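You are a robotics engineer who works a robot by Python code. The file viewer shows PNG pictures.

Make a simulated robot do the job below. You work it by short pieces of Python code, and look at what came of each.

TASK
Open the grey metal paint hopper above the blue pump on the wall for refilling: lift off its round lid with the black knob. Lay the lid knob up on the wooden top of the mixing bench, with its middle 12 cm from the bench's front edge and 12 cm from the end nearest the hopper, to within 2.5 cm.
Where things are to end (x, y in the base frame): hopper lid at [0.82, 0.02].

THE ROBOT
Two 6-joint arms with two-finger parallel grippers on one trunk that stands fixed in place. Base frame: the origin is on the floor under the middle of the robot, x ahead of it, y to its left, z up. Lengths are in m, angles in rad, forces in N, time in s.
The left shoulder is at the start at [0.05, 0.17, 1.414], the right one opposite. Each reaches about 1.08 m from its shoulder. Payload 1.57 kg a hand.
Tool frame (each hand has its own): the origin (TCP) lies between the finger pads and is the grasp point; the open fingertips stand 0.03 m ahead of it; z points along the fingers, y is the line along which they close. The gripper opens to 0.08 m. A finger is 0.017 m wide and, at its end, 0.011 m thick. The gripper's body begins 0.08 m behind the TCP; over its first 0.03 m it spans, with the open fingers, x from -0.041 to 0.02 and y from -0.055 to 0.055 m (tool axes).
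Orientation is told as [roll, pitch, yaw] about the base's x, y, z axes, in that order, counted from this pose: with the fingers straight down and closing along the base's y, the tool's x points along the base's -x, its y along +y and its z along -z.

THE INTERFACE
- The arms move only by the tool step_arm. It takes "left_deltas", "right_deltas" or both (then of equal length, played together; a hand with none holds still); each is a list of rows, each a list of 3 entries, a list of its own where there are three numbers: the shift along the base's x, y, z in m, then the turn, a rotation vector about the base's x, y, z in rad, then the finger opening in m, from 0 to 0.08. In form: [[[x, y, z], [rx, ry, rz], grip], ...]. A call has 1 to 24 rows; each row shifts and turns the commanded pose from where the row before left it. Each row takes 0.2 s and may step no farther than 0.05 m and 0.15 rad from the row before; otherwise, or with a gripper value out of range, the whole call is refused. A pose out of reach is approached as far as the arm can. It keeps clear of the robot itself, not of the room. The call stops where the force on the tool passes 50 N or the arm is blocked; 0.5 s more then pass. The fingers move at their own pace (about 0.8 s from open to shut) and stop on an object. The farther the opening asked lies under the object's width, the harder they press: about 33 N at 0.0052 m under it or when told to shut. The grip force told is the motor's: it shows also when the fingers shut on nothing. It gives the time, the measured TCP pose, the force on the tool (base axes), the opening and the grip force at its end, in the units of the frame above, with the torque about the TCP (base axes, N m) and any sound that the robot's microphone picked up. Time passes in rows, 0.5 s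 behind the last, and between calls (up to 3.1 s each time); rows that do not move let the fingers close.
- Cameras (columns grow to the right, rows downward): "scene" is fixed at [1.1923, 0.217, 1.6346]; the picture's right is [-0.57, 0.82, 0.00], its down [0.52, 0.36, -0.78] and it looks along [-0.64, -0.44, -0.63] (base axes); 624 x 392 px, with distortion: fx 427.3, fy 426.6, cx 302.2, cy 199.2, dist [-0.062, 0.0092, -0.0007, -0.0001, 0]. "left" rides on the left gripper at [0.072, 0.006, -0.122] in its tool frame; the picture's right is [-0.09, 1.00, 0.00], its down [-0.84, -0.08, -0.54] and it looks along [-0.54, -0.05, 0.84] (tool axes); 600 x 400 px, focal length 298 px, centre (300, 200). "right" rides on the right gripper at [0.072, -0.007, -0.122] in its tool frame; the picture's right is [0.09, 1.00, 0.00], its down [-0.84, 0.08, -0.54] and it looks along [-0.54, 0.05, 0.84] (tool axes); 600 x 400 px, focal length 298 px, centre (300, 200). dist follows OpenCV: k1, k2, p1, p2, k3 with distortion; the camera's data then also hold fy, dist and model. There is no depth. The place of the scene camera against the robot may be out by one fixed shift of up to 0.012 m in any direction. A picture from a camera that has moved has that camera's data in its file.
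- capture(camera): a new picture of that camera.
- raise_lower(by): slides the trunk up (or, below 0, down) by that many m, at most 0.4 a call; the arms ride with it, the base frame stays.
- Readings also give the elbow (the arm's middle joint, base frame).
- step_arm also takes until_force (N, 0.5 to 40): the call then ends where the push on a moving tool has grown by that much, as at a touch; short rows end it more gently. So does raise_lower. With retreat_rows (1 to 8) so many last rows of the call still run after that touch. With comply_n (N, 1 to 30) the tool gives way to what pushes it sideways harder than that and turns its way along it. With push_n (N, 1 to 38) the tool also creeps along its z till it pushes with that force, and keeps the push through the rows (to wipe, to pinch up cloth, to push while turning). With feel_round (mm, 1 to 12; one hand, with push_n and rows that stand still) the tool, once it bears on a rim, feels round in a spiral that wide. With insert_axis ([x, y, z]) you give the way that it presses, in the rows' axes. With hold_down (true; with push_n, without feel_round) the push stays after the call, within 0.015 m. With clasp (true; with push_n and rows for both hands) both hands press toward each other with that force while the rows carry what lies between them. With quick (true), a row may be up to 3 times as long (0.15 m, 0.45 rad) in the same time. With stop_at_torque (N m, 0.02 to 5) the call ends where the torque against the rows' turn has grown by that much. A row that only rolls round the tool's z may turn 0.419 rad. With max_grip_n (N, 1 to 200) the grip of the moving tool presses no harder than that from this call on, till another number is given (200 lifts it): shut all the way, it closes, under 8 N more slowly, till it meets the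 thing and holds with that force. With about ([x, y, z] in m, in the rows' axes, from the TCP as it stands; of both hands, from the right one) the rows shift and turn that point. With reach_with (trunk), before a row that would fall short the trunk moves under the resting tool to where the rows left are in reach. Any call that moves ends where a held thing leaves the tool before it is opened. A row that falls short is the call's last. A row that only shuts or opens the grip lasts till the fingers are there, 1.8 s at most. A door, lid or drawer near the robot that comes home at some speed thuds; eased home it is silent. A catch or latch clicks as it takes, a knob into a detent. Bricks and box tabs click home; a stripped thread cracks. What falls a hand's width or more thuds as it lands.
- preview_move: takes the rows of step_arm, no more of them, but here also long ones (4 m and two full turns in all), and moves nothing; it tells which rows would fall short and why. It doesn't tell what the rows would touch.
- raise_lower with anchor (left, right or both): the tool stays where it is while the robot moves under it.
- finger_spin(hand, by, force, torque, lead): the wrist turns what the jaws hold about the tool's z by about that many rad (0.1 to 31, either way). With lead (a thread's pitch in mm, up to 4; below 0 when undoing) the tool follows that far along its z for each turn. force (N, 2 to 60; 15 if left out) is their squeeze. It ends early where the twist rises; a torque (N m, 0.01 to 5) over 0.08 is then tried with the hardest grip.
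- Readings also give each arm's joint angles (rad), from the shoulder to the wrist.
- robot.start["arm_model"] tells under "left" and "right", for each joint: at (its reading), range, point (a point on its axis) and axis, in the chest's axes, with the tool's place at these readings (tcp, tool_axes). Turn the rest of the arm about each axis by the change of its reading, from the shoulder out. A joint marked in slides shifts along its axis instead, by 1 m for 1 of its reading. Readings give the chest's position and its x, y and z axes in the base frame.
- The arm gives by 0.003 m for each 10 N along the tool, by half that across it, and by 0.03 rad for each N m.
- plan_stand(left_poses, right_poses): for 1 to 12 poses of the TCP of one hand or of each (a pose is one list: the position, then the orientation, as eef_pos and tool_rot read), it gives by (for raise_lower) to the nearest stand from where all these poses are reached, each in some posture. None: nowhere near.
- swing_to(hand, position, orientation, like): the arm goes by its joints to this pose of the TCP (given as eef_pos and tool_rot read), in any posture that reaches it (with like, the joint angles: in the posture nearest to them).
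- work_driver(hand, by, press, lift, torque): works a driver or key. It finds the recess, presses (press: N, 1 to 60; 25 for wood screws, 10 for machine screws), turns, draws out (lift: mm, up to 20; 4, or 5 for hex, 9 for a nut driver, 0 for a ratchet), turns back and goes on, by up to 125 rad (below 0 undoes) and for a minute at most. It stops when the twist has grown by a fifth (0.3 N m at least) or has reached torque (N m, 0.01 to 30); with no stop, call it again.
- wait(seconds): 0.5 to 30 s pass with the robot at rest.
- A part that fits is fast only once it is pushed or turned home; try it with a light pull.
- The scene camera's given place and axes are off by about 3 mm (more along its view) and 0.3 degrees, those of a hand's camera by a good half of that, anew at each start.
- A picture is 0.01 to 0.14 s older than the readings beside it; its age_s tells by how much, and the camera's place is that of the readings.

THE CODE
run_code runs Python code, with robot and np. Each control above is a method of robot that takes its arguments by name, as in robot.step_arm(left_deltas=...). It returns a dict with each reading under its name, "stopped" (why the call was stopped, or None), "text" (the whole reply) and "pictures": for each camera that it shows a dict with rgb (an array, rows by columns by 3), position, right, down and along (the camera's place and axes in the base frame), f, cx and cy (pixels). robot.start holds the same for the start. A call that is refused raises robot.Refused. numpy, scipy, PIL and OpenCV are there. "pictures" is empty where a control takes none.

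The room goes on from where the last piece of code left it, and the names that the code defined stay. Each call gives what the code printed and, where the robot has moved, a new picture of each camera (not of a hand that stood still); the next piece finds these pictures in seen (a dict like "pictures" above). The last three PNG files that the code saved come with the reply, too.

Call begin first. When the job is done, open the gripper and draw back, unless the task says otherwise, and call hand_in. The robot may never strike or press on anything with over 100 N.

Request:
begin()

```text
The code runs in /workdir/runs/start0.
t: 0.0
left_eef_pos: [0.7938, 0.1689, 1.1914]
left_tool_rot: [0.0, 0.003, 0.0]
left_wrist_force: [-0.1, -0.1, -0.2]
left_moment: [-0.01, 0.03, -0.03]
left_gripper_width: 0.0801
left_grasp_force: 0.2
left_joint angles: [0.0, 0.0, 0.154, 0.188, 0.0, -1.571, 0.0]
left_elbow: [0.6918, 0.1687, 1.4148]
right_eef_pos: [0.4787, -0.644, 1.1918]
right_tool_rot: [0.001, 0.001, 0.0]
right_wrist_force: [-0.5, -0.5, 0.2]
right_moment: [0.01, -0.01, 0.0]
right_gripper_width: 0.0803
right_grasp_force: 0.0
right_joint angles: [0.836, 0.0, 0.108, 0.129, 0.0, -1.571, -0.836]
right_elbow: [0.4108, -0.5699, 1.4132]
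trunk travel left (down, up): [-0.919, 0.051]
chest position: [0.0016, -0.001, 1.4142]
chest axes: [[1.0, 0.0, -0.0013], [0.0, 1.0, 0.0007], [0.0013, -0.0007, 1.0]]
at 0 s; pictures: scene, right, left
```

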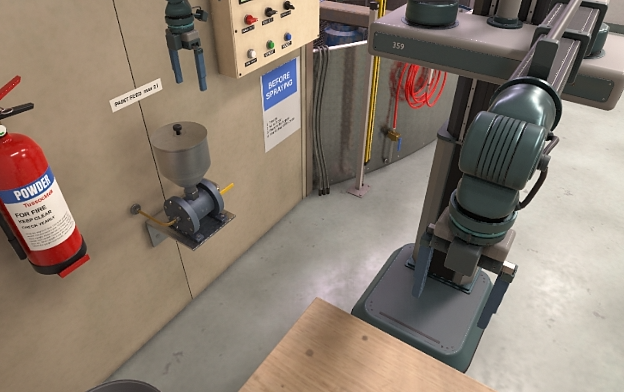

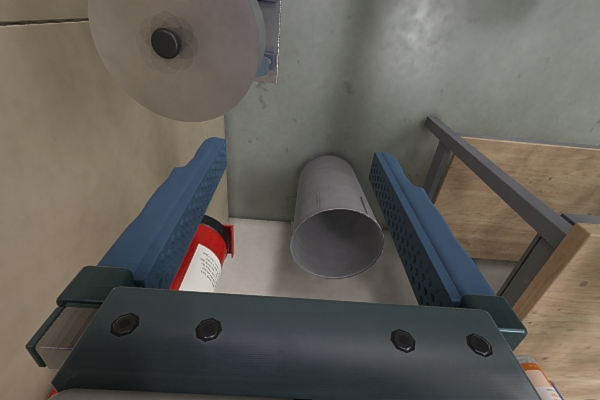

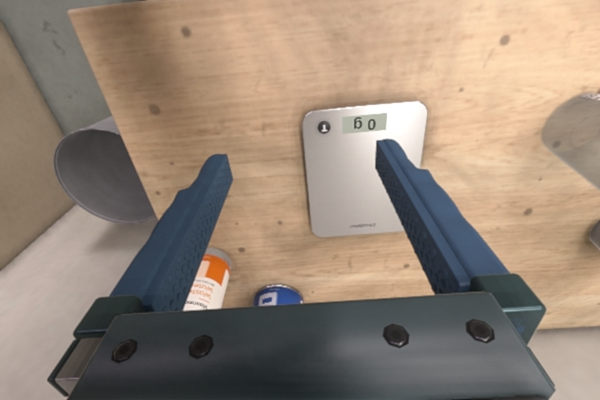

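```python
import numpy as np, cv2, json
from PIL import Image
s=robot.start
for k,v in s.items():
    if k=='pictures':
        for c,p in v.items():
            print(c,{a:(b if a!='rgb' else b.shape) for a,b in p.items()})
    elif k=='arm_model':
        print(json.dumps(v,default=str))
    else: print(k, v if k!='text' else '')
for c,p in s['pictures'].items():
    Image.fromarray(p['rgb']).resize((p['rgb'].shape[1]*2,p['rgb'].shape[0]*2),Image.LANCZOS).save(f'start_{c}.png')
```

```text
stopped None
text 
t 0.0
left_eef_pos [0.7938, 0.1689, 1.1914]
left_tool_rot [0.0, 0.003, 0.0]
left_wrist_force [-0.1, -0.1, -0.2]
left_moment [-0.01, 0.03, -0.03]
left_gripper_width 0.0801
left_grasp_force 0.2
left_joint angles [0.0, 0.0, 0.154, 0.188, 0.0, -1.571, 0.0]
left_elbow [0.6918, 0.1687, 1.4148]
right_eef_pos [0.4787, -0.644, 1.1918]
right_tool_rot [0.001, 0.001, 0.0]
right_wrist_force [-0.5, -0.5, 0.2]
right_moment [0.01, -0.01, 0.0]
right_gripper_width 0.0803
right_grasp_force 0.0
right_joint angles [0.836, 0.0, 0.108, 0.129, 0.0, -1.571, -0.836]
right_elbow [0.4108, -0.5699, 1.4132]
trunk travel left (down, up) [-0.919, 0.051]
chest position [0.0016, -0.001, 1.4142]
chest axes [[1.0, 0.0, -0.0013], [0.0, 1.0, 0.0007], [0.0013, -0.0007, 1.0]]
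scene {'position': array([1.1923, 0.217 , 1.6346]), 'right': array([-0.5692,  0.8222,  0.    ]), 'down': array([ 0.5157,  0.357 , -0.7788]), 'along': array([-0.6404, -0.4433, -0.6273]), 'f': 427.3, 'cx': 302.2, 'cy': 199.2, 'fy': 426.6, 'dist': array([-0.062 ,  0.0092, -0.0007, -0.0001,  0.    ]), 'model': 'radial', 'age_s': 0.058, 'rgb': (392, 624, 3)}
right {'position': array([ 0.4076, -0.6482,  1.3145]), 'right': array([-0.0915,  0.9958,  0.0017]), 'down': array([0.8381, 0.0761, 0.5402]), 'along': array([ 0.5378,  0.0508, -0.8415]), 'f': 297.8, 'cx': 300.0, 'cy': 200.0, 'age_s': 0.022, 'rgb': (400, 600, 3)}
left {'position': array([0.7212, 0.174 , 1.3128]), 'right': array([9.200e-02, 9.957e-01, 7.000e-04]), 'down': array([ 0.8376, -0.0777,  0.5407]), 'along': array([ 0.5385, -0.0492, -0.8412]), 'f': 297.8, 'cx': 300.0, 'cy': 200.0, 'age_s': 0.042, 'rgb': (400, 600, 3)}
{"left": {"at": [0.0, 0.00017, 0.15307, 0.18902, 0.0, -1.57045, 0.0], "range": [[-1.8675, 1.8675], [0.0, 0.0], [0.0, 0.24435], [0.0, 0.24435], [-2.86234, 2.86234], [-2.00713, 2.00713], [-3.00197, 3.00197]], "point": [[0.0483, 0.1709, -0.1093], [0.0481, 0.171, 0.0007], [0.4812, 0.171, 0.0012], [0.6902, 0.171, 0.0015], [0.6902, 0.171, 0.0015], [0.7902, 0.171, 0.0017], [0.7903, 0.171, -0.0633]], "axis": [[-0.0013, 0.0007, 1.0], [0.0, 0.0, 0.0], [1.0, 0.0, 0.0013], [1.0, 0.0, 0.0013], [-1.0, 0.0, -0.0013], [0.0, -1.0, 0.0007], [-0.0016, 0.0007, 1.0]], "slides": [false, false, true, true, false, false, false], "tcp": [0.7905, 0.1709, -0.2183], "tool_axes": [[-1.0, 0.0, -0.0016], [0.0, 1.0, -0.0007], [0.0016, -0.0007, -1.0]]}, "right": {"at": [0.83584, 0.00017, 0.10804, 0.1295, 0.00017, -1.57062, -0.83584], "range": [[-1.8675, 1.8675], [0.0, 0.0], [0.0, 0.24435], [0.0, 0.24435], [-2.86234, 2.86234], [-2.00713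, 2.00713], [-3.00197, 3.00197]], "point": [[0.0483, -0.1691, -0.1091], [0.0481, -0.169, 0.0009], [0.3082, -0.4568, 0.0015], [0.4085, -0.5677, 0.0017], [0.4085, -0.5677, 0.0017], [0.4755, -0.6419, 0.0018], [0.4756, -0.6419, -0.0632]], "axis": [[0.0013, -0.0007, -1.0], [0.0, 0.0, 0.0], [0.6705, -0.7419, 0.0014], [0.6705, -0.7419, 0.0014], [0.6705, -0.7419, 0.0014], [-0.7419, -0.6705, -0.0007], [0.0016, -0.0007, -1.0]], "slides": [false, false, true, true, false, false, false], "tcp": [0.4759, -0.6421, -0.2182], "tool_axes": [[-1.0, 0.0, -0.0016], [0.0, 1.0, -0.0007], [0.0016, -0.0007, -1.0]]}}
at 0 s; pictures: start_scene.png, start_right.png, start_left.png
```

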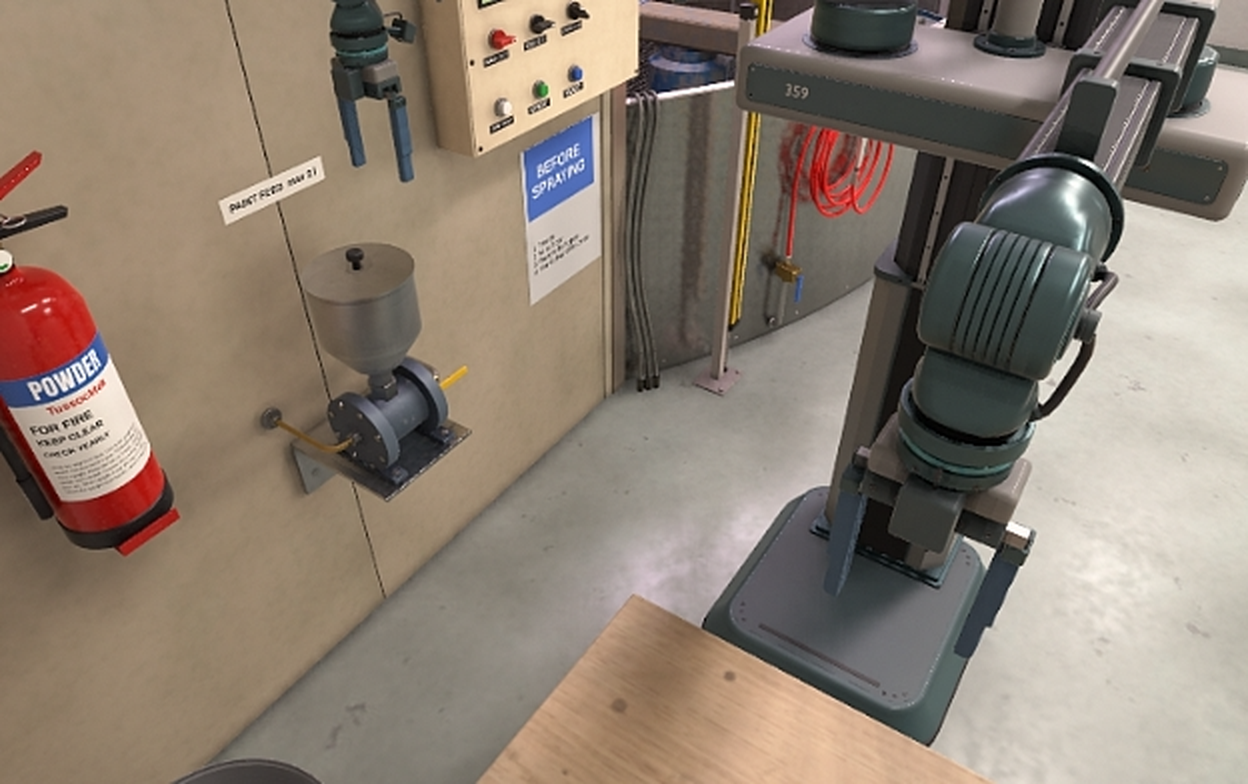

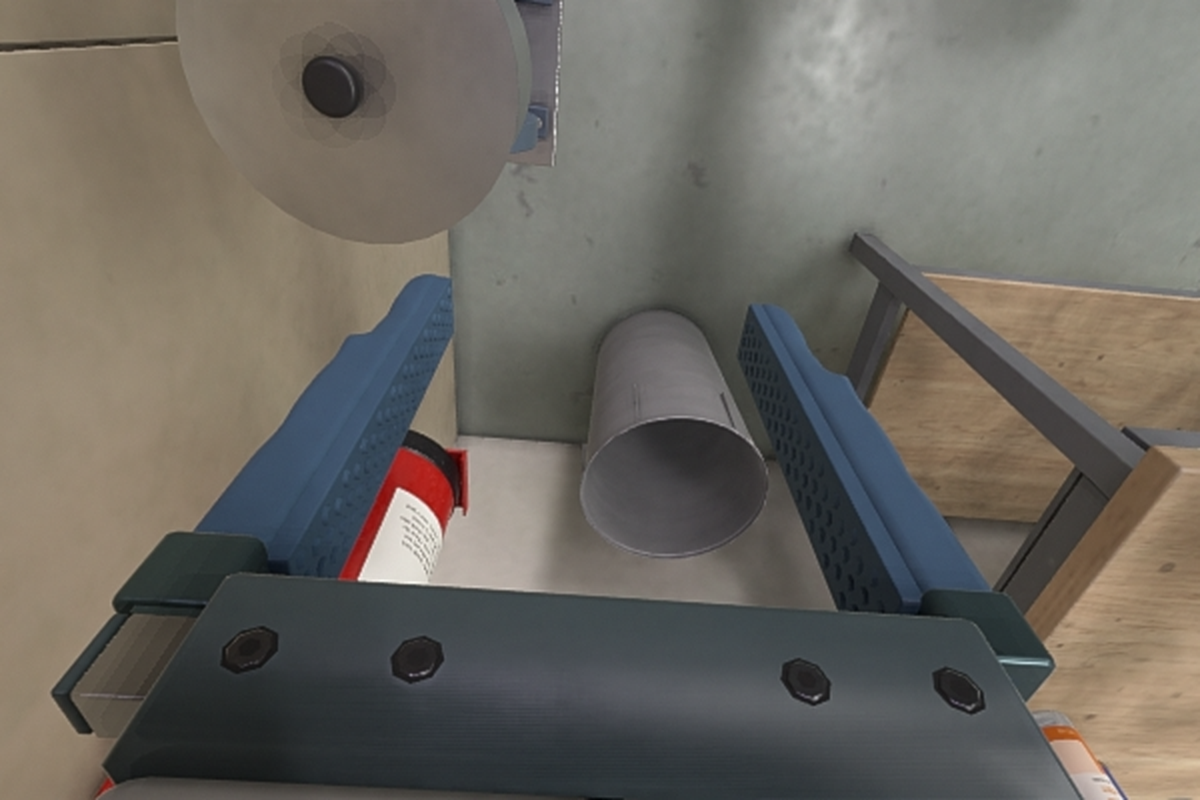

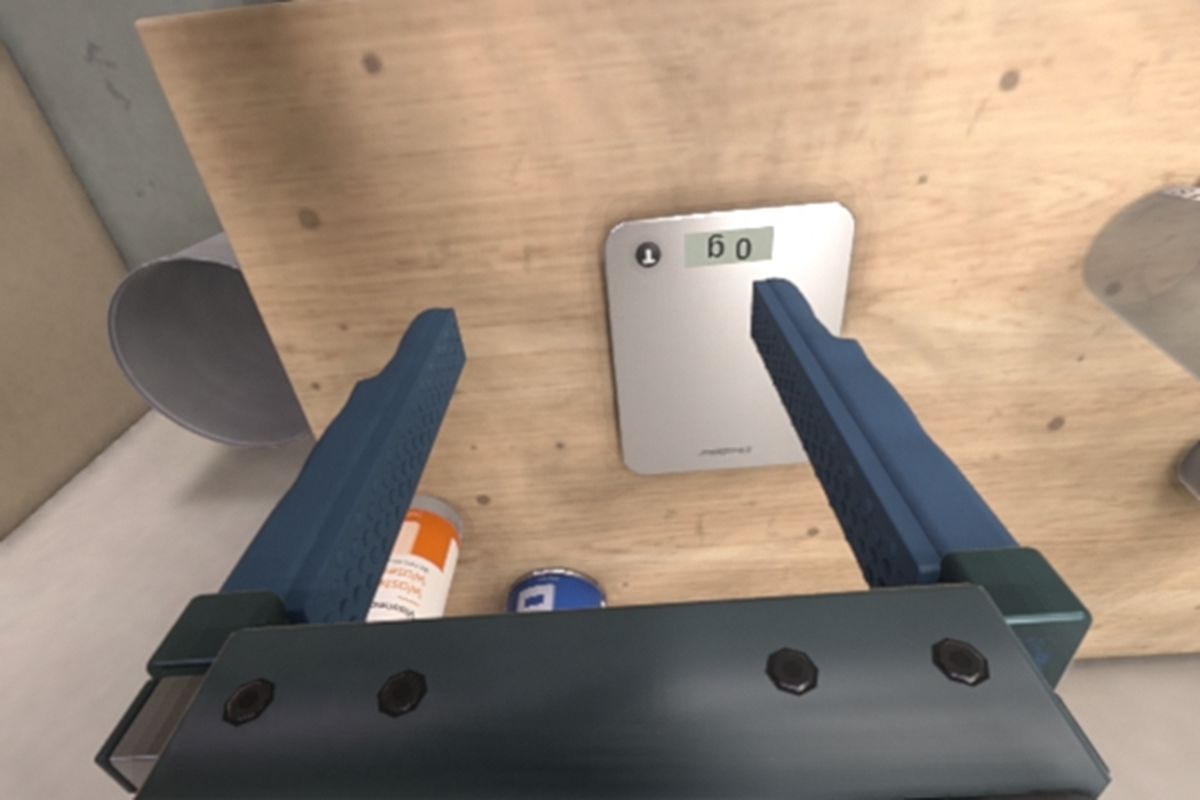

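```python
def ray(p,u,v):
    if 'dist' in p and p.get('dist') is not None:
        K=np.array([[p['f'],0,p['cx']],[0,p.get('fy',p['f']),p['cy']],[0,0,1]])
        xy=cv2.undistortPoints(np.array([[[u,v]]],float),K,np.array(p['dist']))[0,0]
    else:
        xy=np.array([(u-p['cx'])/p['f'],(v-p['cy'])/p['f']])
    d=xy[0]*np.array(p['right'])+xy[1]*np.array(p['down'])+np.array(p['along'])
    return np.array(p['position']),d/np.linalg.norm(d)
def tri(*rs):
    A=np.zeros((3,3));b=np.zeros(3)
    for o,d in rs:
        M=np.eye(3)-np.outer(d,d);A+=M;b+=M@o
    x=np.linalg.solve(A,b)
    return x,[float(np.linalg.norm(np.cross(x-o,d))) for o,d in rs]
def onz(p,u,v,z):
    o,d=ray(p,u,v);return o+d*(z-o[2])/d[2]
def proj(p,X):
    X=np.atleast_2d(X)-np.array(p['position'])
    c=np.stack([X@p['right'],X@p['down'],X@p['along']],1)
    K=np.array([[p['f'],0,p['cx']],[0,p.get('fy',p['f']),p['cy']],[0,0,1]])
    d=np.array(p['dist']) if p.get('dist') is not None else np.zeros(5)
    return cv2.projectPoints(c,np.zeros(3),np.zeros(3),K,d)[0][:,0]
def crop(p,u0,v0,u1,v1,k,name):
    im=Image.fromarray(p['rgb'][v0:v1,u0:u1]).resize(((u1-u0)*k,(v1-v0)*k),Image.BICUBIC);im.save(name)
P0=s['pictures']
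print('knob',tri(ray(P0['scene'],177,127),ray(P0['right'],164,43)))
print('corner',tri(ray(P0['scene'],317,297),ray(P0['left'],68,10)))
print('knot1',tri(ray(P0['scene'],364.5,338),ray(P0['left'],186,31.5)))
print('knot2',tri(ray(P0['scene'],309.5,352.5),ray(P0['left'],154,109)))
crop(P0['scene'],130,100,250,260,6,'c1.png')
crop(P0['right'],80,0,290,130,5,'c2.png')
```

```text
knob (array([ 0.44731466, -0.77938145,  0.97645009]), [0.0024047739345724553, 0.002404773934572395])
corner (array([ 0.69932989, -0.08818362,  0.90441259]), [0.004075723479910903, 0.004075723479910868])
knot1 (array([0.73235394, 0.04228015, 0.90556727]), [0.005193997916635504, 0.005193997916635463])
knot2 (array([ 0.81818247, -0.02885752,  0.90420882]), [0.005103782090955702, 0.005103782090955866])
at 0 s; pictures: c1.png, c2.png
```

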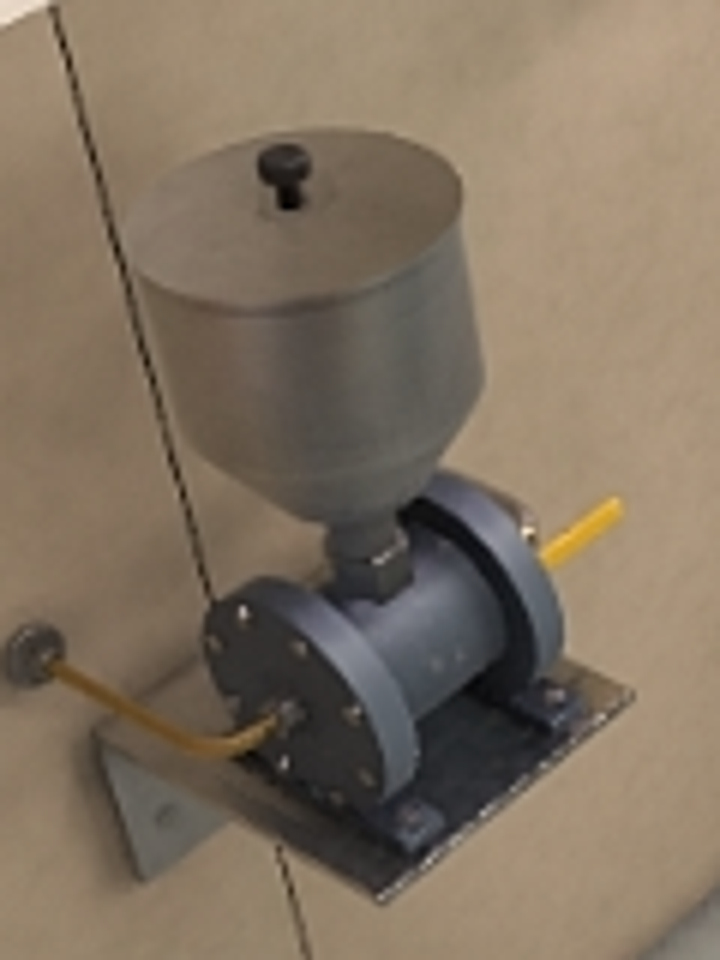

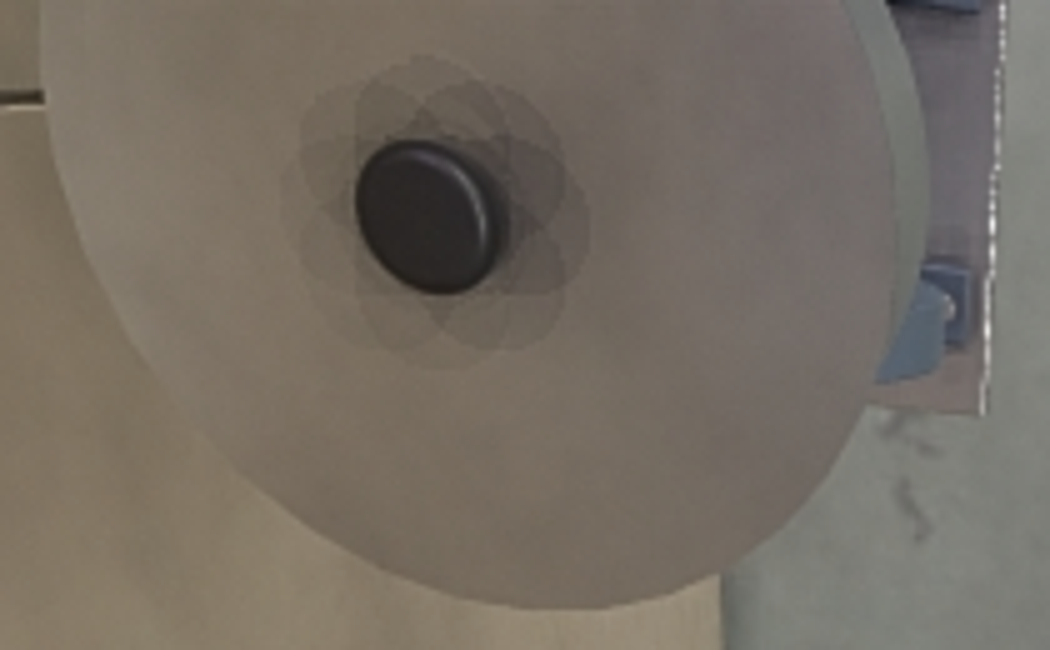

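```python
S=P0['scene'];R=P0['right'];L=P0['left']
print('wall floor R',onz(R,225,120,0),onz(R,228,215,0))
print('wall floor S',onz(S,192,298,0),onz(S,303,198,0),onz(S,112,378,0))
def ony(p,u,v,y):
    o,d=ray(p,u,v);return o+d*(y-o[1])/d[1]
for y in (-0.88,-0.9,-0.92):
    b=ony(S,220,74,y); print('panel back bottom',y,b,'front',onz(S,238,78,b[2]),'far',onz(S,319,38,b[2]))
# lid outline
pts=[(88,10),(93,45),(110,78),(135,103),(165,118),(192,122),(220,115),(244,96),(256,68),(258,35),(249,0)]
for z in (0.945,0.95,0.96):
    Q=np.array([onz(R,u,v,z)[:2] for u,v in pts])
    A=np.c_[2*Q,np.ones(len(Q))];c=np.linalg.lstsq(A,(Q**2).sum(1),rcond=None)[0]
    print(z,c[:2],np.sqrt(c[2]+c[0]**2+c[1]**2))
for uv in [(68,10),(158,220),(143,0),(303,120),(311,236),(418,101),(215,250),(278,285),(545,130),(590,232),(600,325)]:
    print(uv,onz(L,*uv,0.90))
print(robot.preview_move(left_deltas=[[[-0.25,0.1,0],[0,0,0],0.08]])['text'])
print(robot.preview_move(right_deltas=[[[-0.03,-0.135,0],[0,0,0],0.08],[[0,0,-0.2],[0,0,0],0.08]])['text'])
```

```text
wall floor R [ 0.8546686  -0.94176124  0.        ] [ 1.37913233e+00 -9.48507034e-01  2.22044605e-16]
wall floor S [ 0.44066451 -0.94182859  0.        ] [-4.88863560e-01 -9.40787084e-01 -2.22044605e-16] [ 0.92118543 -0.9127224   0.        ]
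panel back bottom -0.88 [ 0.13492388 -0.88        1.01930769] front [ 0.12560504 -0.80081188  1.01930769] far [-0.40718346 -0.80043751  1.01930769]
panel back bottom -0.9 [ 0.11564628 -0.9         1.00808996] front [ 0.10615754 -0.81936816  1.00808996] far [-0.43634451 -0.81898697  1.00808996]
panel back bottom -0.92 [ 0.09636868 -0.92        0.99687223] front [ 0.08671005 -0.83792444  0.99687223] far [-0.46550555 -0.83753642  0.99687223]
0.945 [ 0.44940951 -0.78146742] 0.09130031347855243
0.95 [ 0.44884375 -0.77966407] 0.09006485592133344
0.96 [ 0.44771224 -0.77605737] 0.08759394080689527
(68, 10) [ 0.69769536 -0.09569606  0.9       ]
(158, 220) [ 1.00361319 -0.09729568  0.9       ]
(143, 0) [ 0.69634784 -0.00485044  0.9       ]
(303, 120) [0.85277475 0.16634347 0.9       ]
(311, 236) [1.06341419 0.16239293 0.9       ]
(418, 101) [0.84111794 0.32411407 0.9       ]
(215, 250) [ 1.08024522 -0.01652638  0.9       ]
(278, 285) [1.18439203 0.08690245 0.9       ]
(545, 130) [0.89920957 0.51023354 0.9       ]
(590, 232) [1.10006335 0.65520472 0.9       ]
(600, 325) [1.38241726 0.79382797 0.9       ]
every row is in reach
right hand would fall short: row 2 (row 2: the arm can't take that pose from this posture; short by 0.2 m and 0.0 rad; the last pose is in reach with the trunk moved by -0.2 m; with reach_with the robot looks for a place from which the rows are in reach)
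at 0 s; pictures: scene
```

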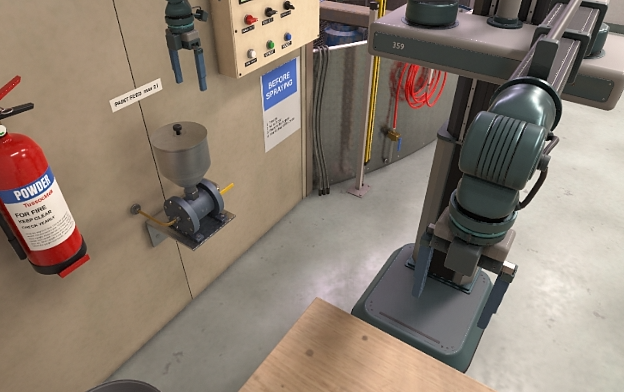

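```python
from scipy.spatial.transform import Rotation as Rot
state={'left':np.array(s['left_eef_pos']),'right':np.array(s['right_eef_pos'])}
def show(r):
    print('\n'.join(l for l in r['text'].split('\n') if not l.startswith('chest axes')))
def rows(d,rv=(0,0,0),g=0.08,step=0.03,astep=0.1,n=None):
    d=np.array(d,float);rv=np.array(rv,float)
    n=n or max(1,int(np.ceil(max(np.linalg.norm(d)/step,np.linalg.norm(rv)/astep))))
    return [[(d/n).tolist(),(rv/n).tolist(),g] for _ in range(n)]
r=robot.step_arm(left_deltas=rows([-0.22,0.0,0],n=10),right_deltas=rows([-0.02,-0.125,0],n=10))
show(r)
```

```text
t: 3.2
left_eef_pos: [0.572, 0.1696, 1.1938]
left_tool_rot: [0.002, 0.003, 0.0]
left_wrist_force: [-0.1, 0.5, -0.6]
left_moment: [-0.02, -0.01, -0.03]
left_gripper_width: 0.0801
left_grasp_force: 0.0
left_joint angles: [0.002, 0.0, 0.044, 0.077, 0.0, -1.573, -0.002]
left_elbow: [0.4735, 0.1711, 1.4121]
right_eef_pos: [0.4596, -0.7693, 1.1928]
right_tool_rot: [0.003, 0.001, 0.0]
right_wrist_force: [0.2, 0.2, 1.0]
right_moment: [0.01, 0.0, 0.01]
right_gripper_width: 0.0803
right_grasp_force: 0.0
right_joint angles: [0.972, 0.0, 0.152, 0.173, 0.0, -1.573, -0.972]
right_elbow: [0.4022, -0.6848, 1.4171]
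left joints allow a turn about the tool's z of: [2.967, -2.967]
right joints allow a turn about the tool's z of: [3.84, -1.92]
trunk travel left (down, up): [-0.919, 0.051]
chest position: [0.0011, -0.0012, 1.4142]
at 3 s; pictures: scene, right, left
```

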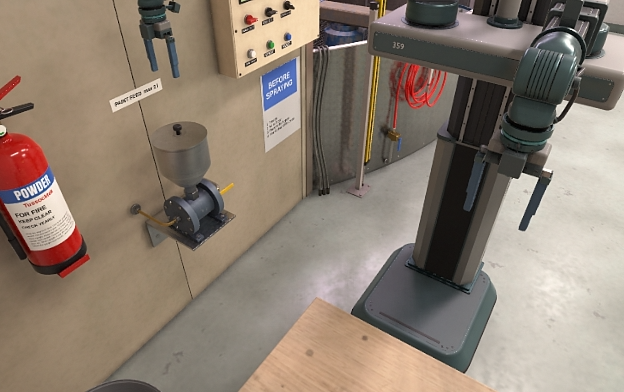

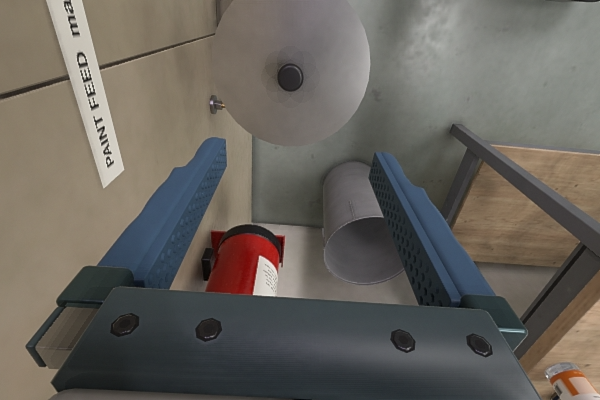

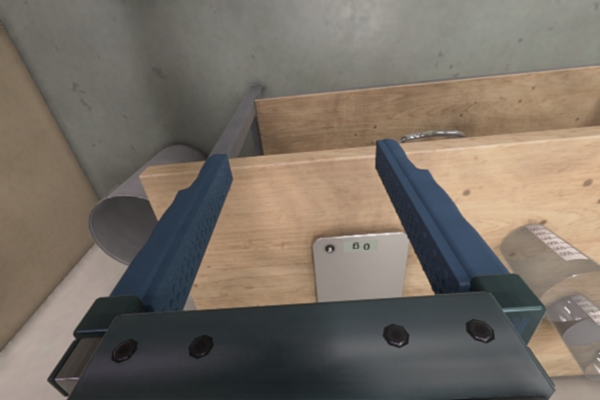

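```python
P1=dict(seen)
crop(P1['right'],205,0,385,160,6,'c1.png')
crop(P1['left'],110,140,230,240,8,'c2.png')
print('corner',tri(ray(P1['left'],139.5,176),ray(P0['left'],68,10)))
print('knot',tri(ray(P1['left'],467,192),ray(P0['left'],504.5,40)))
print('knob',tri(ray(P1['right'],290,76),ray(P0['right'],164,43)))
```

```text
corner (array([ 0.69770679, -0.09548113,  0.90014516]), [0.00010053521365537601, 0.00010053521365536538])
knot (array([0.77698981, 0.42341818, 0.89702615]), [0.0007295162828864999, 0.0007295162828865645])
knob (array([ 0.4480081 , -0.77976182,  0.98036529]), [0.00042912136715758436, 0.000429121367157551])
at 3 s; pictures: c1.png, c2.png
```

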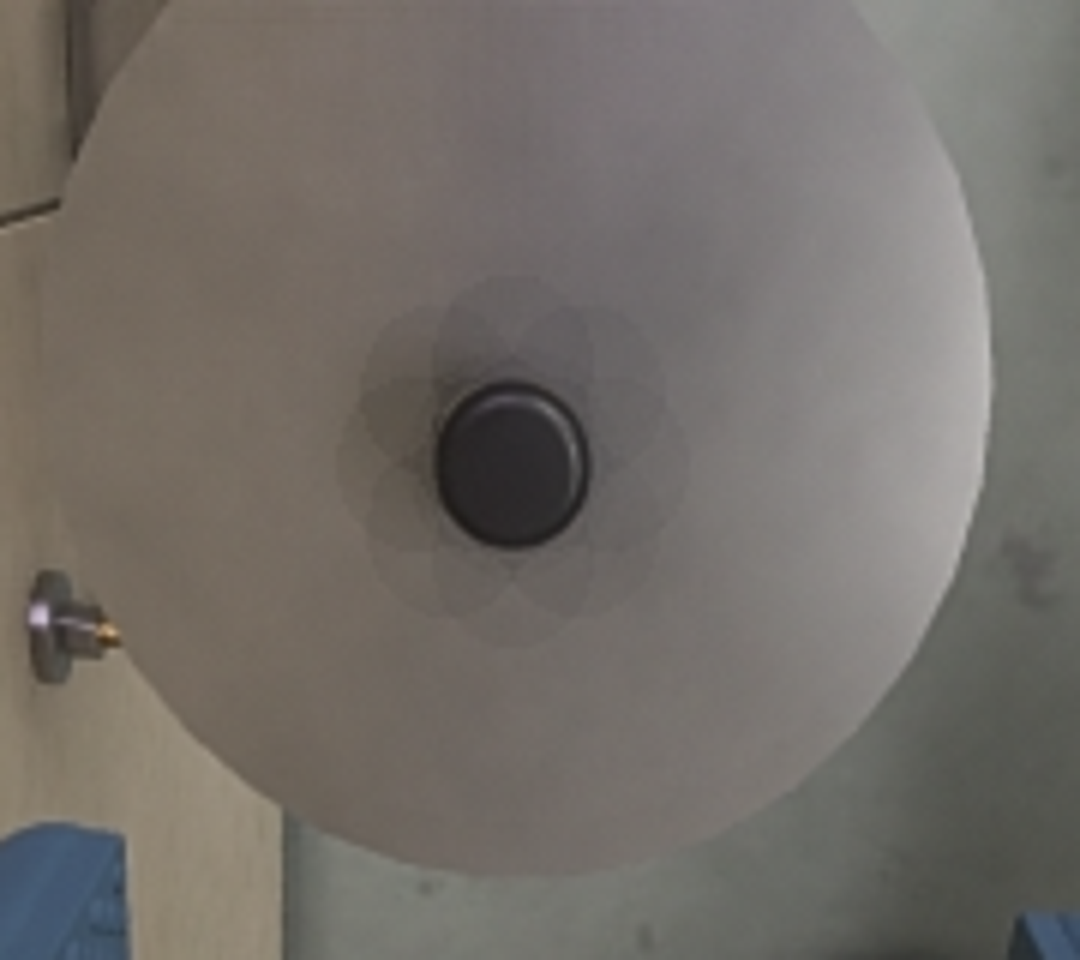

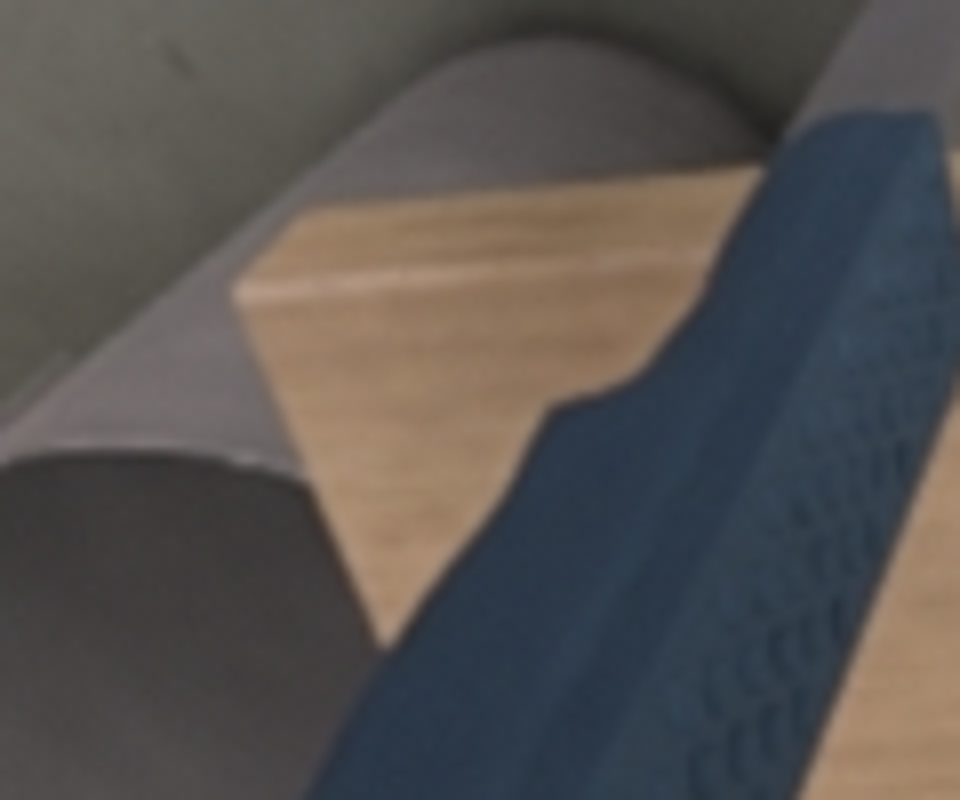

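```python
r=robot.step_arm(left_deltas=rows([-0.08,0.16,0],n=8),right_deltas=rows([-0.0116,-0.0105,0],g=0.06,n=8))
show(r)
r=robot.raise_lower(by=-0.12)
show(r)
```

```text
t: 5.3
left_eef_pos: [0.4935, 0.3296, 1.1924]
left_tool_rot: [0.0, 0.003, 0.0]
left_wrist_force: [-0.4, 0.2, 0.3]
left_moment: [0.0, 0.0, 0.02]
left_gripper_width: 0.0801
left_grasp_force: 0.1
left_joint angles: [0.351, 0.0, 0.019, 0.051, 0.0, -1.571, -0.351]
left_elbow: [0.3975, 0.2949, 1.4142]
right_eef_pos: [0.4484, -0.7788, 1.1924]
right_tool_rot: [0.003, 0.003, 0.0]
right_wrist_force: [-0.1, 0.6, -0.3]
right_moment: [0.0, -0.01, 0.02]
right_gripper_width: 0.0602
right_grasp_force: 0.1
right_joint angles: [0.991, 0.0, 0.154, 0.175, -0.002, -1.573, -0.991]
right_elbow: [0.3936, -0.6939, 1.413]
left joints allow a turn about the tool's z of: [0.0, 0.0]
right joints allow a turn about the tool's z of: [4.014, -1.92]
trunk travel left (down, up): [-0.919, 0.051]
chest position: [0.0011, -0.0011, 1.412]
t: 7.2
left_eef_pos: [0.4927, 0.3311, 1.0739]
left_tool_rot: [0.002, 0.003, 0.0]
left_wrist_force: [0.1, 0.3, -0.2]
left_moment: [0.0, 0.02, 0.02]
left_gripper_width: 0.0801
left_grasp_force: 0.0
left_joint angles: [0.351, 0.0, 0.019, 0.051, -0.002, -1.571, -0.349]
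left_elbow: [0.3987, 0.2997, 1.2936]
right_eef_pos: [0.4483, -0.7789, 1.0724]
right_tool_rot: [0.003, 0.003, 0.0]
right_wrist_force: [-0.9, 0.3, 0.1]
right_moment: [0.02, -0.04, 0.02]
right_gripper_width: 0.0602
right_grasp_force: 0.0
right_joint angles: [0.991, 0.0, 0.154, 0.175, -0.002, -1.573, -0.991]
right_elbow: [0.3922, -0.6944, 1.2954]
trunk travel left (down, up): [-0.799, 0.171]
chest position: [0.0013, -0.0006, 1.293]
at 7 s; pictures: scene, right, left
```

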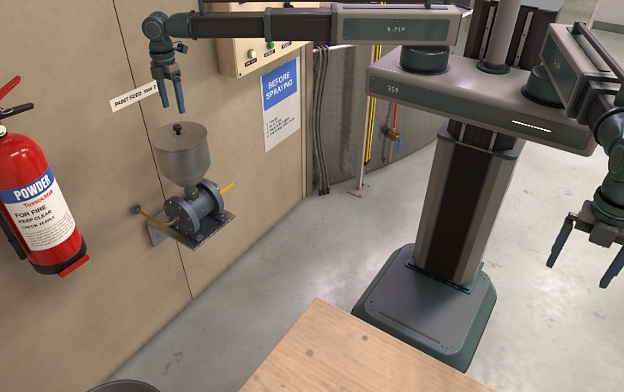

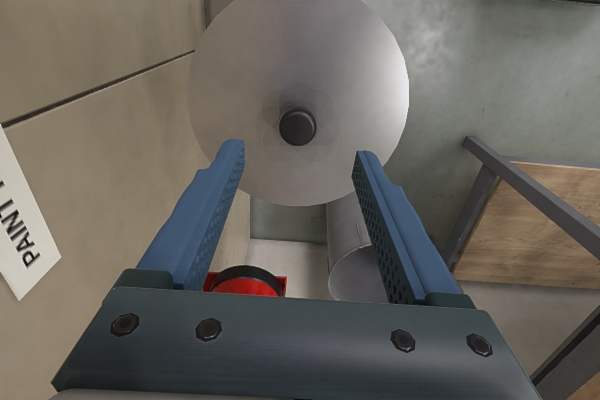

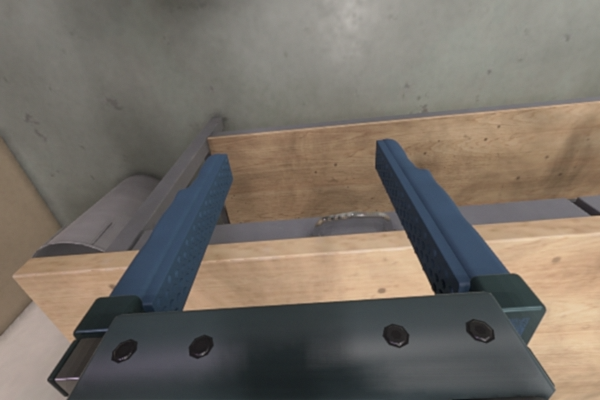

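```python
P2=dict(seen)
crop(P2['right'],258,90,338,170,10,'c1.png')
crop(P2['right'],180,0,420,215,4,'c2.png')
crop(P2['scene'],140,70,220,170,9,'c3.png')
from scipy.optimize import least_squares
# knob silhouettes
def knobpts(p,u,v,w=26):
    g=p['rgb'].astype(np.float32).mean(2)
    out=[]
    for a in np.linspace(0,2*np.pi,36,endpoint=False):
        rr=np.arange(6,w,0.1)
        val=cv2.remap(g,(u+rr*np.cos(a)).astype(np.float32)[None],(v+rr*np.sin(a)).astype(np.float32)[None],cv2.INTER_LINEAR)[0]
        bg=val[-40:].mean()
        idx=np.where(val<(bg*0.5+35*0.5))[0]
        if len(idx): out.append((u+rr[idx[-1]]*np.cos(a),v+rr[idx[-1]]*np.sin(a)))
    return np.array(out)
K=[(P0['right'],knobpts(P0['right'],166,43)),(P1['right'],knobpts(P1['right'],290,77,22)),(P2['right'],knobpts(P2['right'],297,127,28))]
def fitcirc(obs,x0):
    def f(x):
        return np.concatenate([[np.linalg.norm(onz(p,u,v,x[2])[:2]-x[:2])-x[3] for u,v in q] for p,q in obs])
    o=least_squares(f,x0,loss='soft_l1',f_scale=0.001);return o.x,np.std(o.fun)
print('knob',fitcirc(K,[0.448,-0.78,0.975,0.014]))
rim0=[(88,10),(93,45),(110,78),(135,103),(165,118),(192,122),(220,115),(244,96),(256,68),(258,35),(249,0)]
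rim1=[(205+x/6-.5,y/6-.5) for x,y in [(165,0),(65,190),(120,645),(280,803),(530,877),(800,790),(950,580),(993,370),(955,170),(852,0)]]
rim2=[(188,90),(200,42),(236,0),(362,0),(400,48),(409,95),(400,142),(300,206),(250,195)]
print('rim',fitcirc([(P0['right'],rim0),(P1['right'],rim1),(P2['right'],rim2)],[0.448,-0.78,0.95,0.09]))
```

```text
knob (array([ 0.44969584, -0.77973256,  0.97777136,  0.01427168]), np.float64(0.0008566426993376368))
rim (array([ 0.44927182, -0.77920794,  0.951654  ,  0.08917434]), np.float64(0.0009011904249377329))
at 7 s; pictures: c1.png, c2.png, c3.png
```

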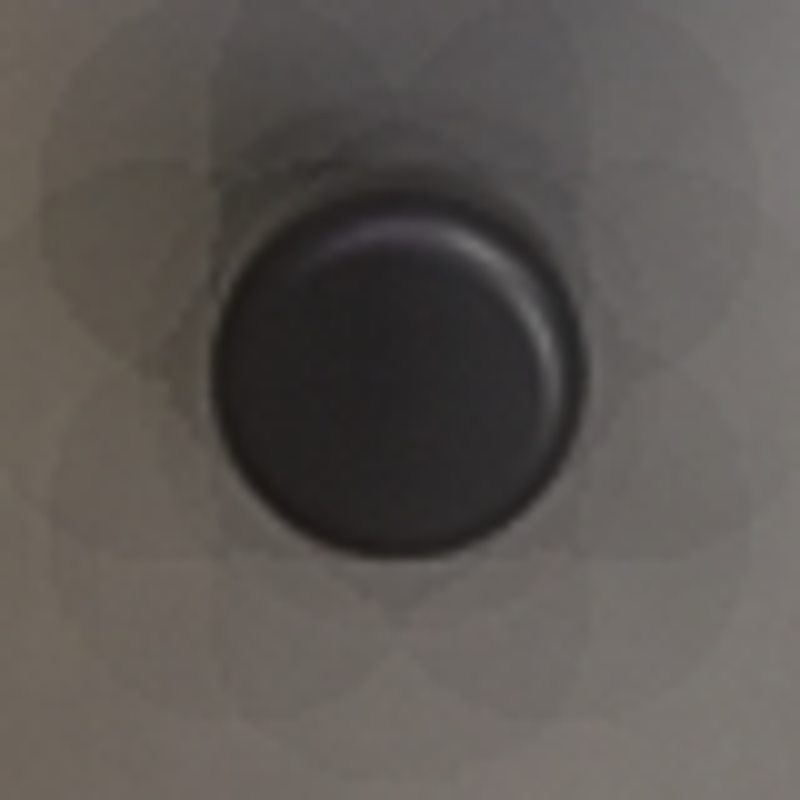

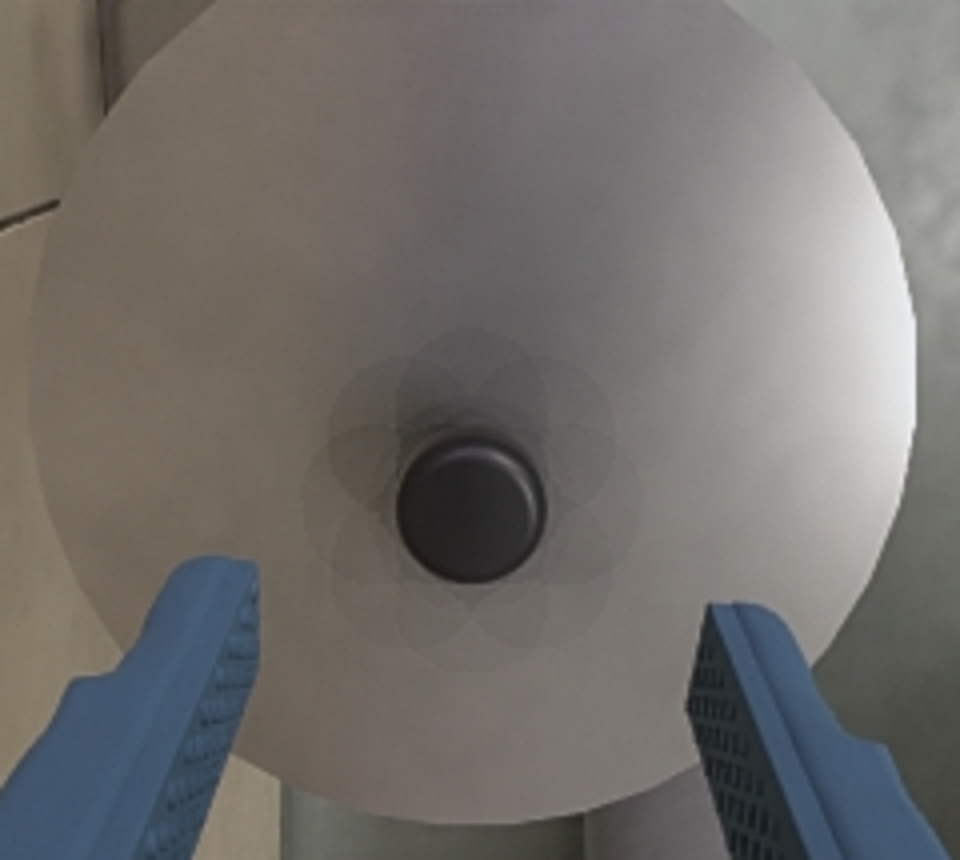

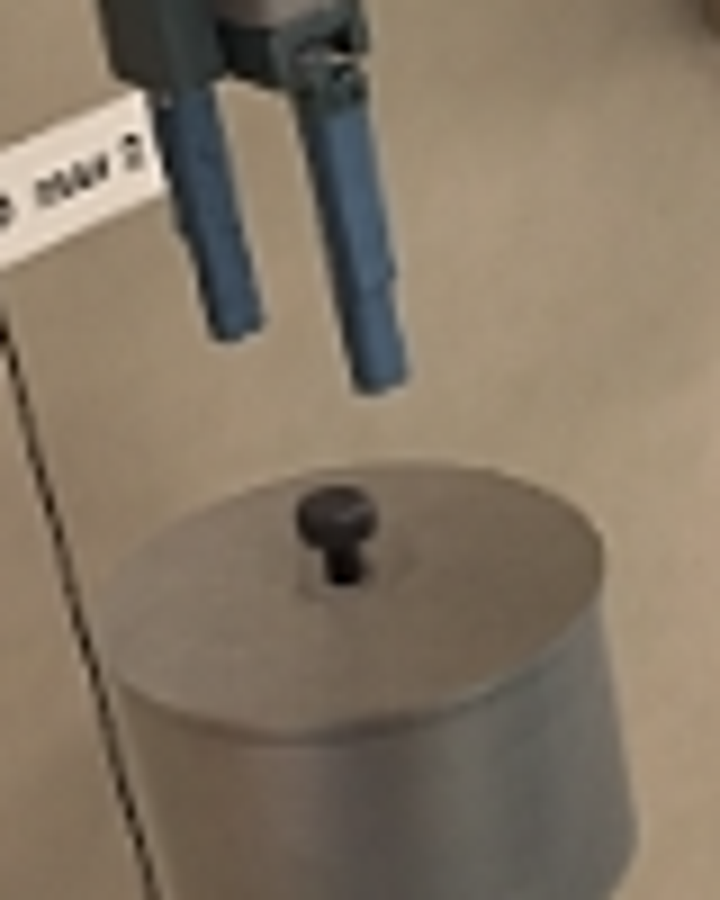

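```python
r=robot.step_arm(right_deltas=rows([0.001,-0.0006,0],g=0.06,n=2))
r=robot.raise_lower(by=-0.04)
print(r['right_eef_pos'])
r=robot.raise_lower(by=0.989-r['right_eef_pos'][2],until_force=4)
show(r)
```

```text
[0.4487, -0.7793, 1.0327]
t: 12.2
left_eef_pos: [0.4927, 0.3305, 0.9893]
left_tool_rot: [0.002, 0.003, 0.0]
left_wrist_force: [0.4, 0.4, 0.0]
left_moment: [0.01, 0.02, -0.03]
left_gripper_width: 0.0801
left_grasp_force: 0.0
left_joint angles: [0.351, 0.0, 0.019, 0.051, -0.002, -1.571, -0.351]
left_elbow: [0.3989, 0.295, 1.2094]
right_eef_pos: [0.4488, -0.7795, 0.9886]
right_tool_rot: [0.003, 0.003, 0.0]
right_wrist_force: [0.4, 0.2, 0.1]
right_moment: [-0.01, 0.0, 0.01]
right_gripper_width: 0.0602
right_grasp_force: 0.0
right_joint angles: [0.991, 0.0, 0.154, 0.175, -0.002, -1.573, -0.991]
right_elbow: [0.3958, -0.6923, 1.2113]
trunk travel left (down, up): [-0.715, 0.255]
chest position: [0.0012, -0.0008, 1.2088]
at 12 s; pictures: scene, right, left
```

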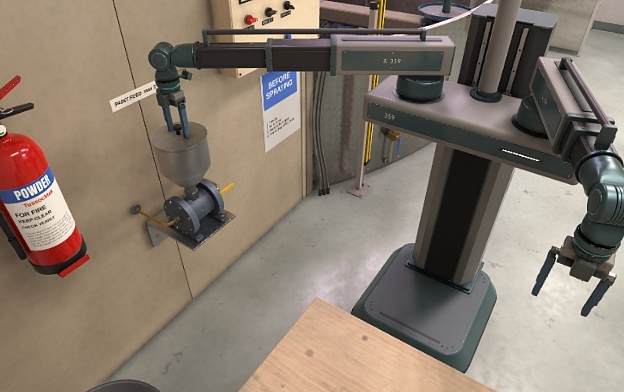

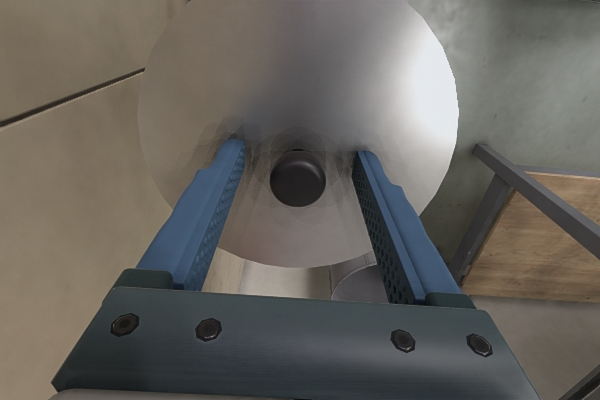

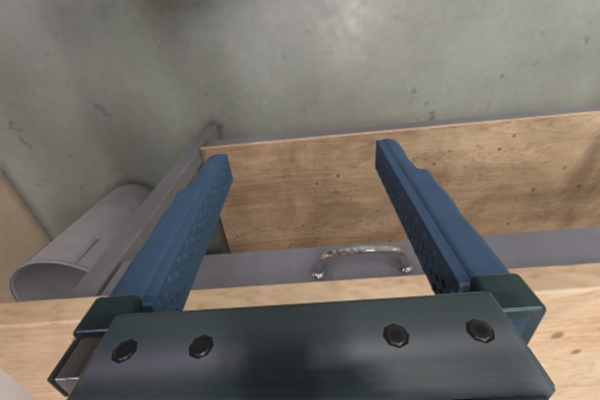

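```python
P3=dict(seen)
c=onz(P3['right'],298,178,0.9775);print('knob',c, 'tcp',r['right_eef_pos'])
if np.linalg.norm(c[:2]-np.array(r['right_eef_pos'][:2]))<0.003:
    r=robot.step_arm(right_deltas=[[[0,0,0],[0,0,0],0.0]]*3,max_grip_n=30)
    show(r)
```

```text
knob [ 0.450101   -0.77929616  0.9775    ] tcp [0.4488, -0.7795, 0.9886]
t: 13.6
left_eef_pos: [0.4927, 0.3304, 0.9894]
left_tool_rot: [0.002, 0.003, 0.0]
left_wrist_force: [0.4, -0.1, -0.3]
left_mean force: [-0.16, -0.1, -0.16]
left_moment: [0.01, 0.0, -0.01]
left_gripper_width: 0.0801
left_grasp_force: 0.0
left_joint angles: [0.351, 0.0, 0.019, 0.051, -0.002, -1.571, -0.351]
left_elbow: [0.3989, 0.295, 1.2094]
right_eef_pos: [0.4498, -0.7795, 0.9884]
right_tool_rot: [-0.004, 0.004, 0.0]
right_wrist_force: [0.6, -1.5, 1.1]
right_mean force: [0.38, -1.59, 0.57]
right_moment: [-0.02, -0.05, 0.01]
right_gripper_width: 0.0266
right_grasp_force: 32.6
right_joint angles: [0.991, 0.0, 0.154, 0.173, -0.002, -1.567, -0.991]
right_elbow: [0.3929, -0.6943, 1.2095]
right joints allow a turn about the tool's z of: [4.014, -1.92]
trunk travel left (down, up): [-0.715, 0.255]
chest position: [0.0012, -0.001, 1.2088]
at 14 s; pictures: scene, right
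```

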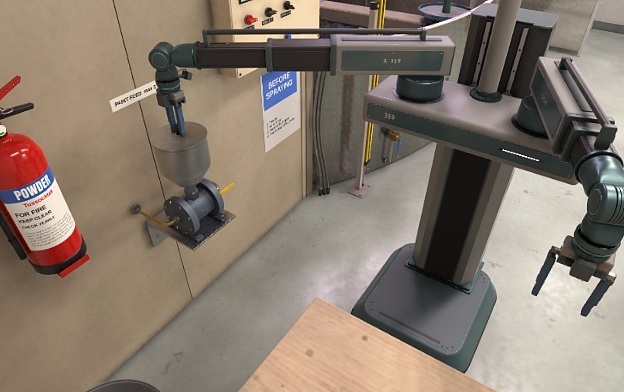

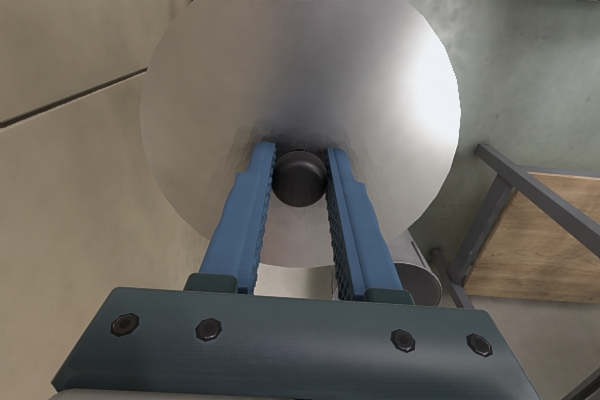

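```python
P4=dict(seen)
r=robot.raise_lower(by=0.04,until_force=15)
show(r)
r=robot.wait(seconds=0.6)
print(r['right_mean force'],r['right_gripper_width'])
```

```text
t: 16.6
left_eef_pos: [0.492, 0.3301, 1.0297]
left_tool_rot: [0.002, 0.003, 0.0]
left_wrist_force: [0.4, -0.4, -0.9]
left_moment: [0.02, -0.01, 0.02]
left_gripper_width: 0.0801
left_grasp_force: 0.0
left_joint angles: [0.351, 0.0, 0.019, 0.051, -0.002, -1.571, -0.351]
left_elbow: [0.3968, 0.2974, 1.2502]
right_eef_pos: [0.4491, -0.7786, 1.0279]
right_tool_rot: [0.001, 0.003, 0.0]
right_wrist_force: [0.1, -0.4, -1.4]
right_moment: [0.01, 0.04, -0.03]
right_gripper_width: 0.0266
right_grasp_force: 33.1
right_joint angles: [0.991, 0.0, 0.154, 0.173, -0.002, -1.571, -0.991]
right_elbow: [0.3951, -0.6948, 1.2489]
trunk travel left (down, up): [-0.755, 0.215]
chest position: [0.0008, -0.0019, 1.2499]
[0.06, -0.18, -1.01] 0.0266
at 17 s; pictures: scene, right, left
```

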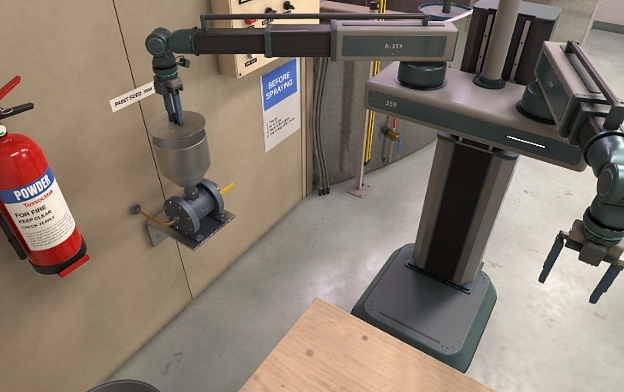

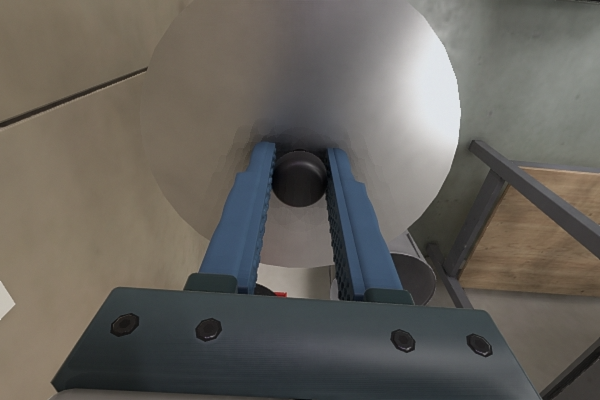

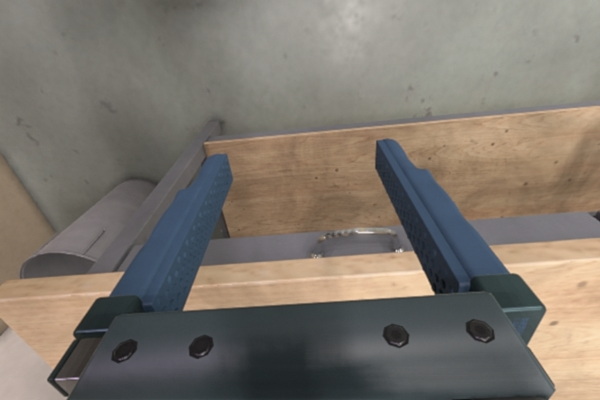

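```python
r=robot.raise_lower(by=0.06)
print(r['right_eef_pos'],r['right_wrist_force'],r['right_gripper_width'],r['stopped'])
p=robot.capture(camera='scene')['pictures']['scene']
crop(p,130,60,230,190,7,'c1.png')
cur=np.array(r['right_eef_pos'])
way=[np.array([0.56,-0.55,cur[2]]),np.array([0.72,-0.22,cur[2]]),np.array([0.819,0.022,cur[2]])]
pr=[];q=cur
for w in way: pr.append([(w-q).tolist(),[0,0,0],0.0]);q=w
print(robot.preview_move(right_deltas=pr)['text'])
```

```text
[0.4491, -0.778, 1.088] [0.1, 0.2, -1.7] 0.0266 None
every row is in reach
at 19 s; pictures: scene, right, left, c1.png
```

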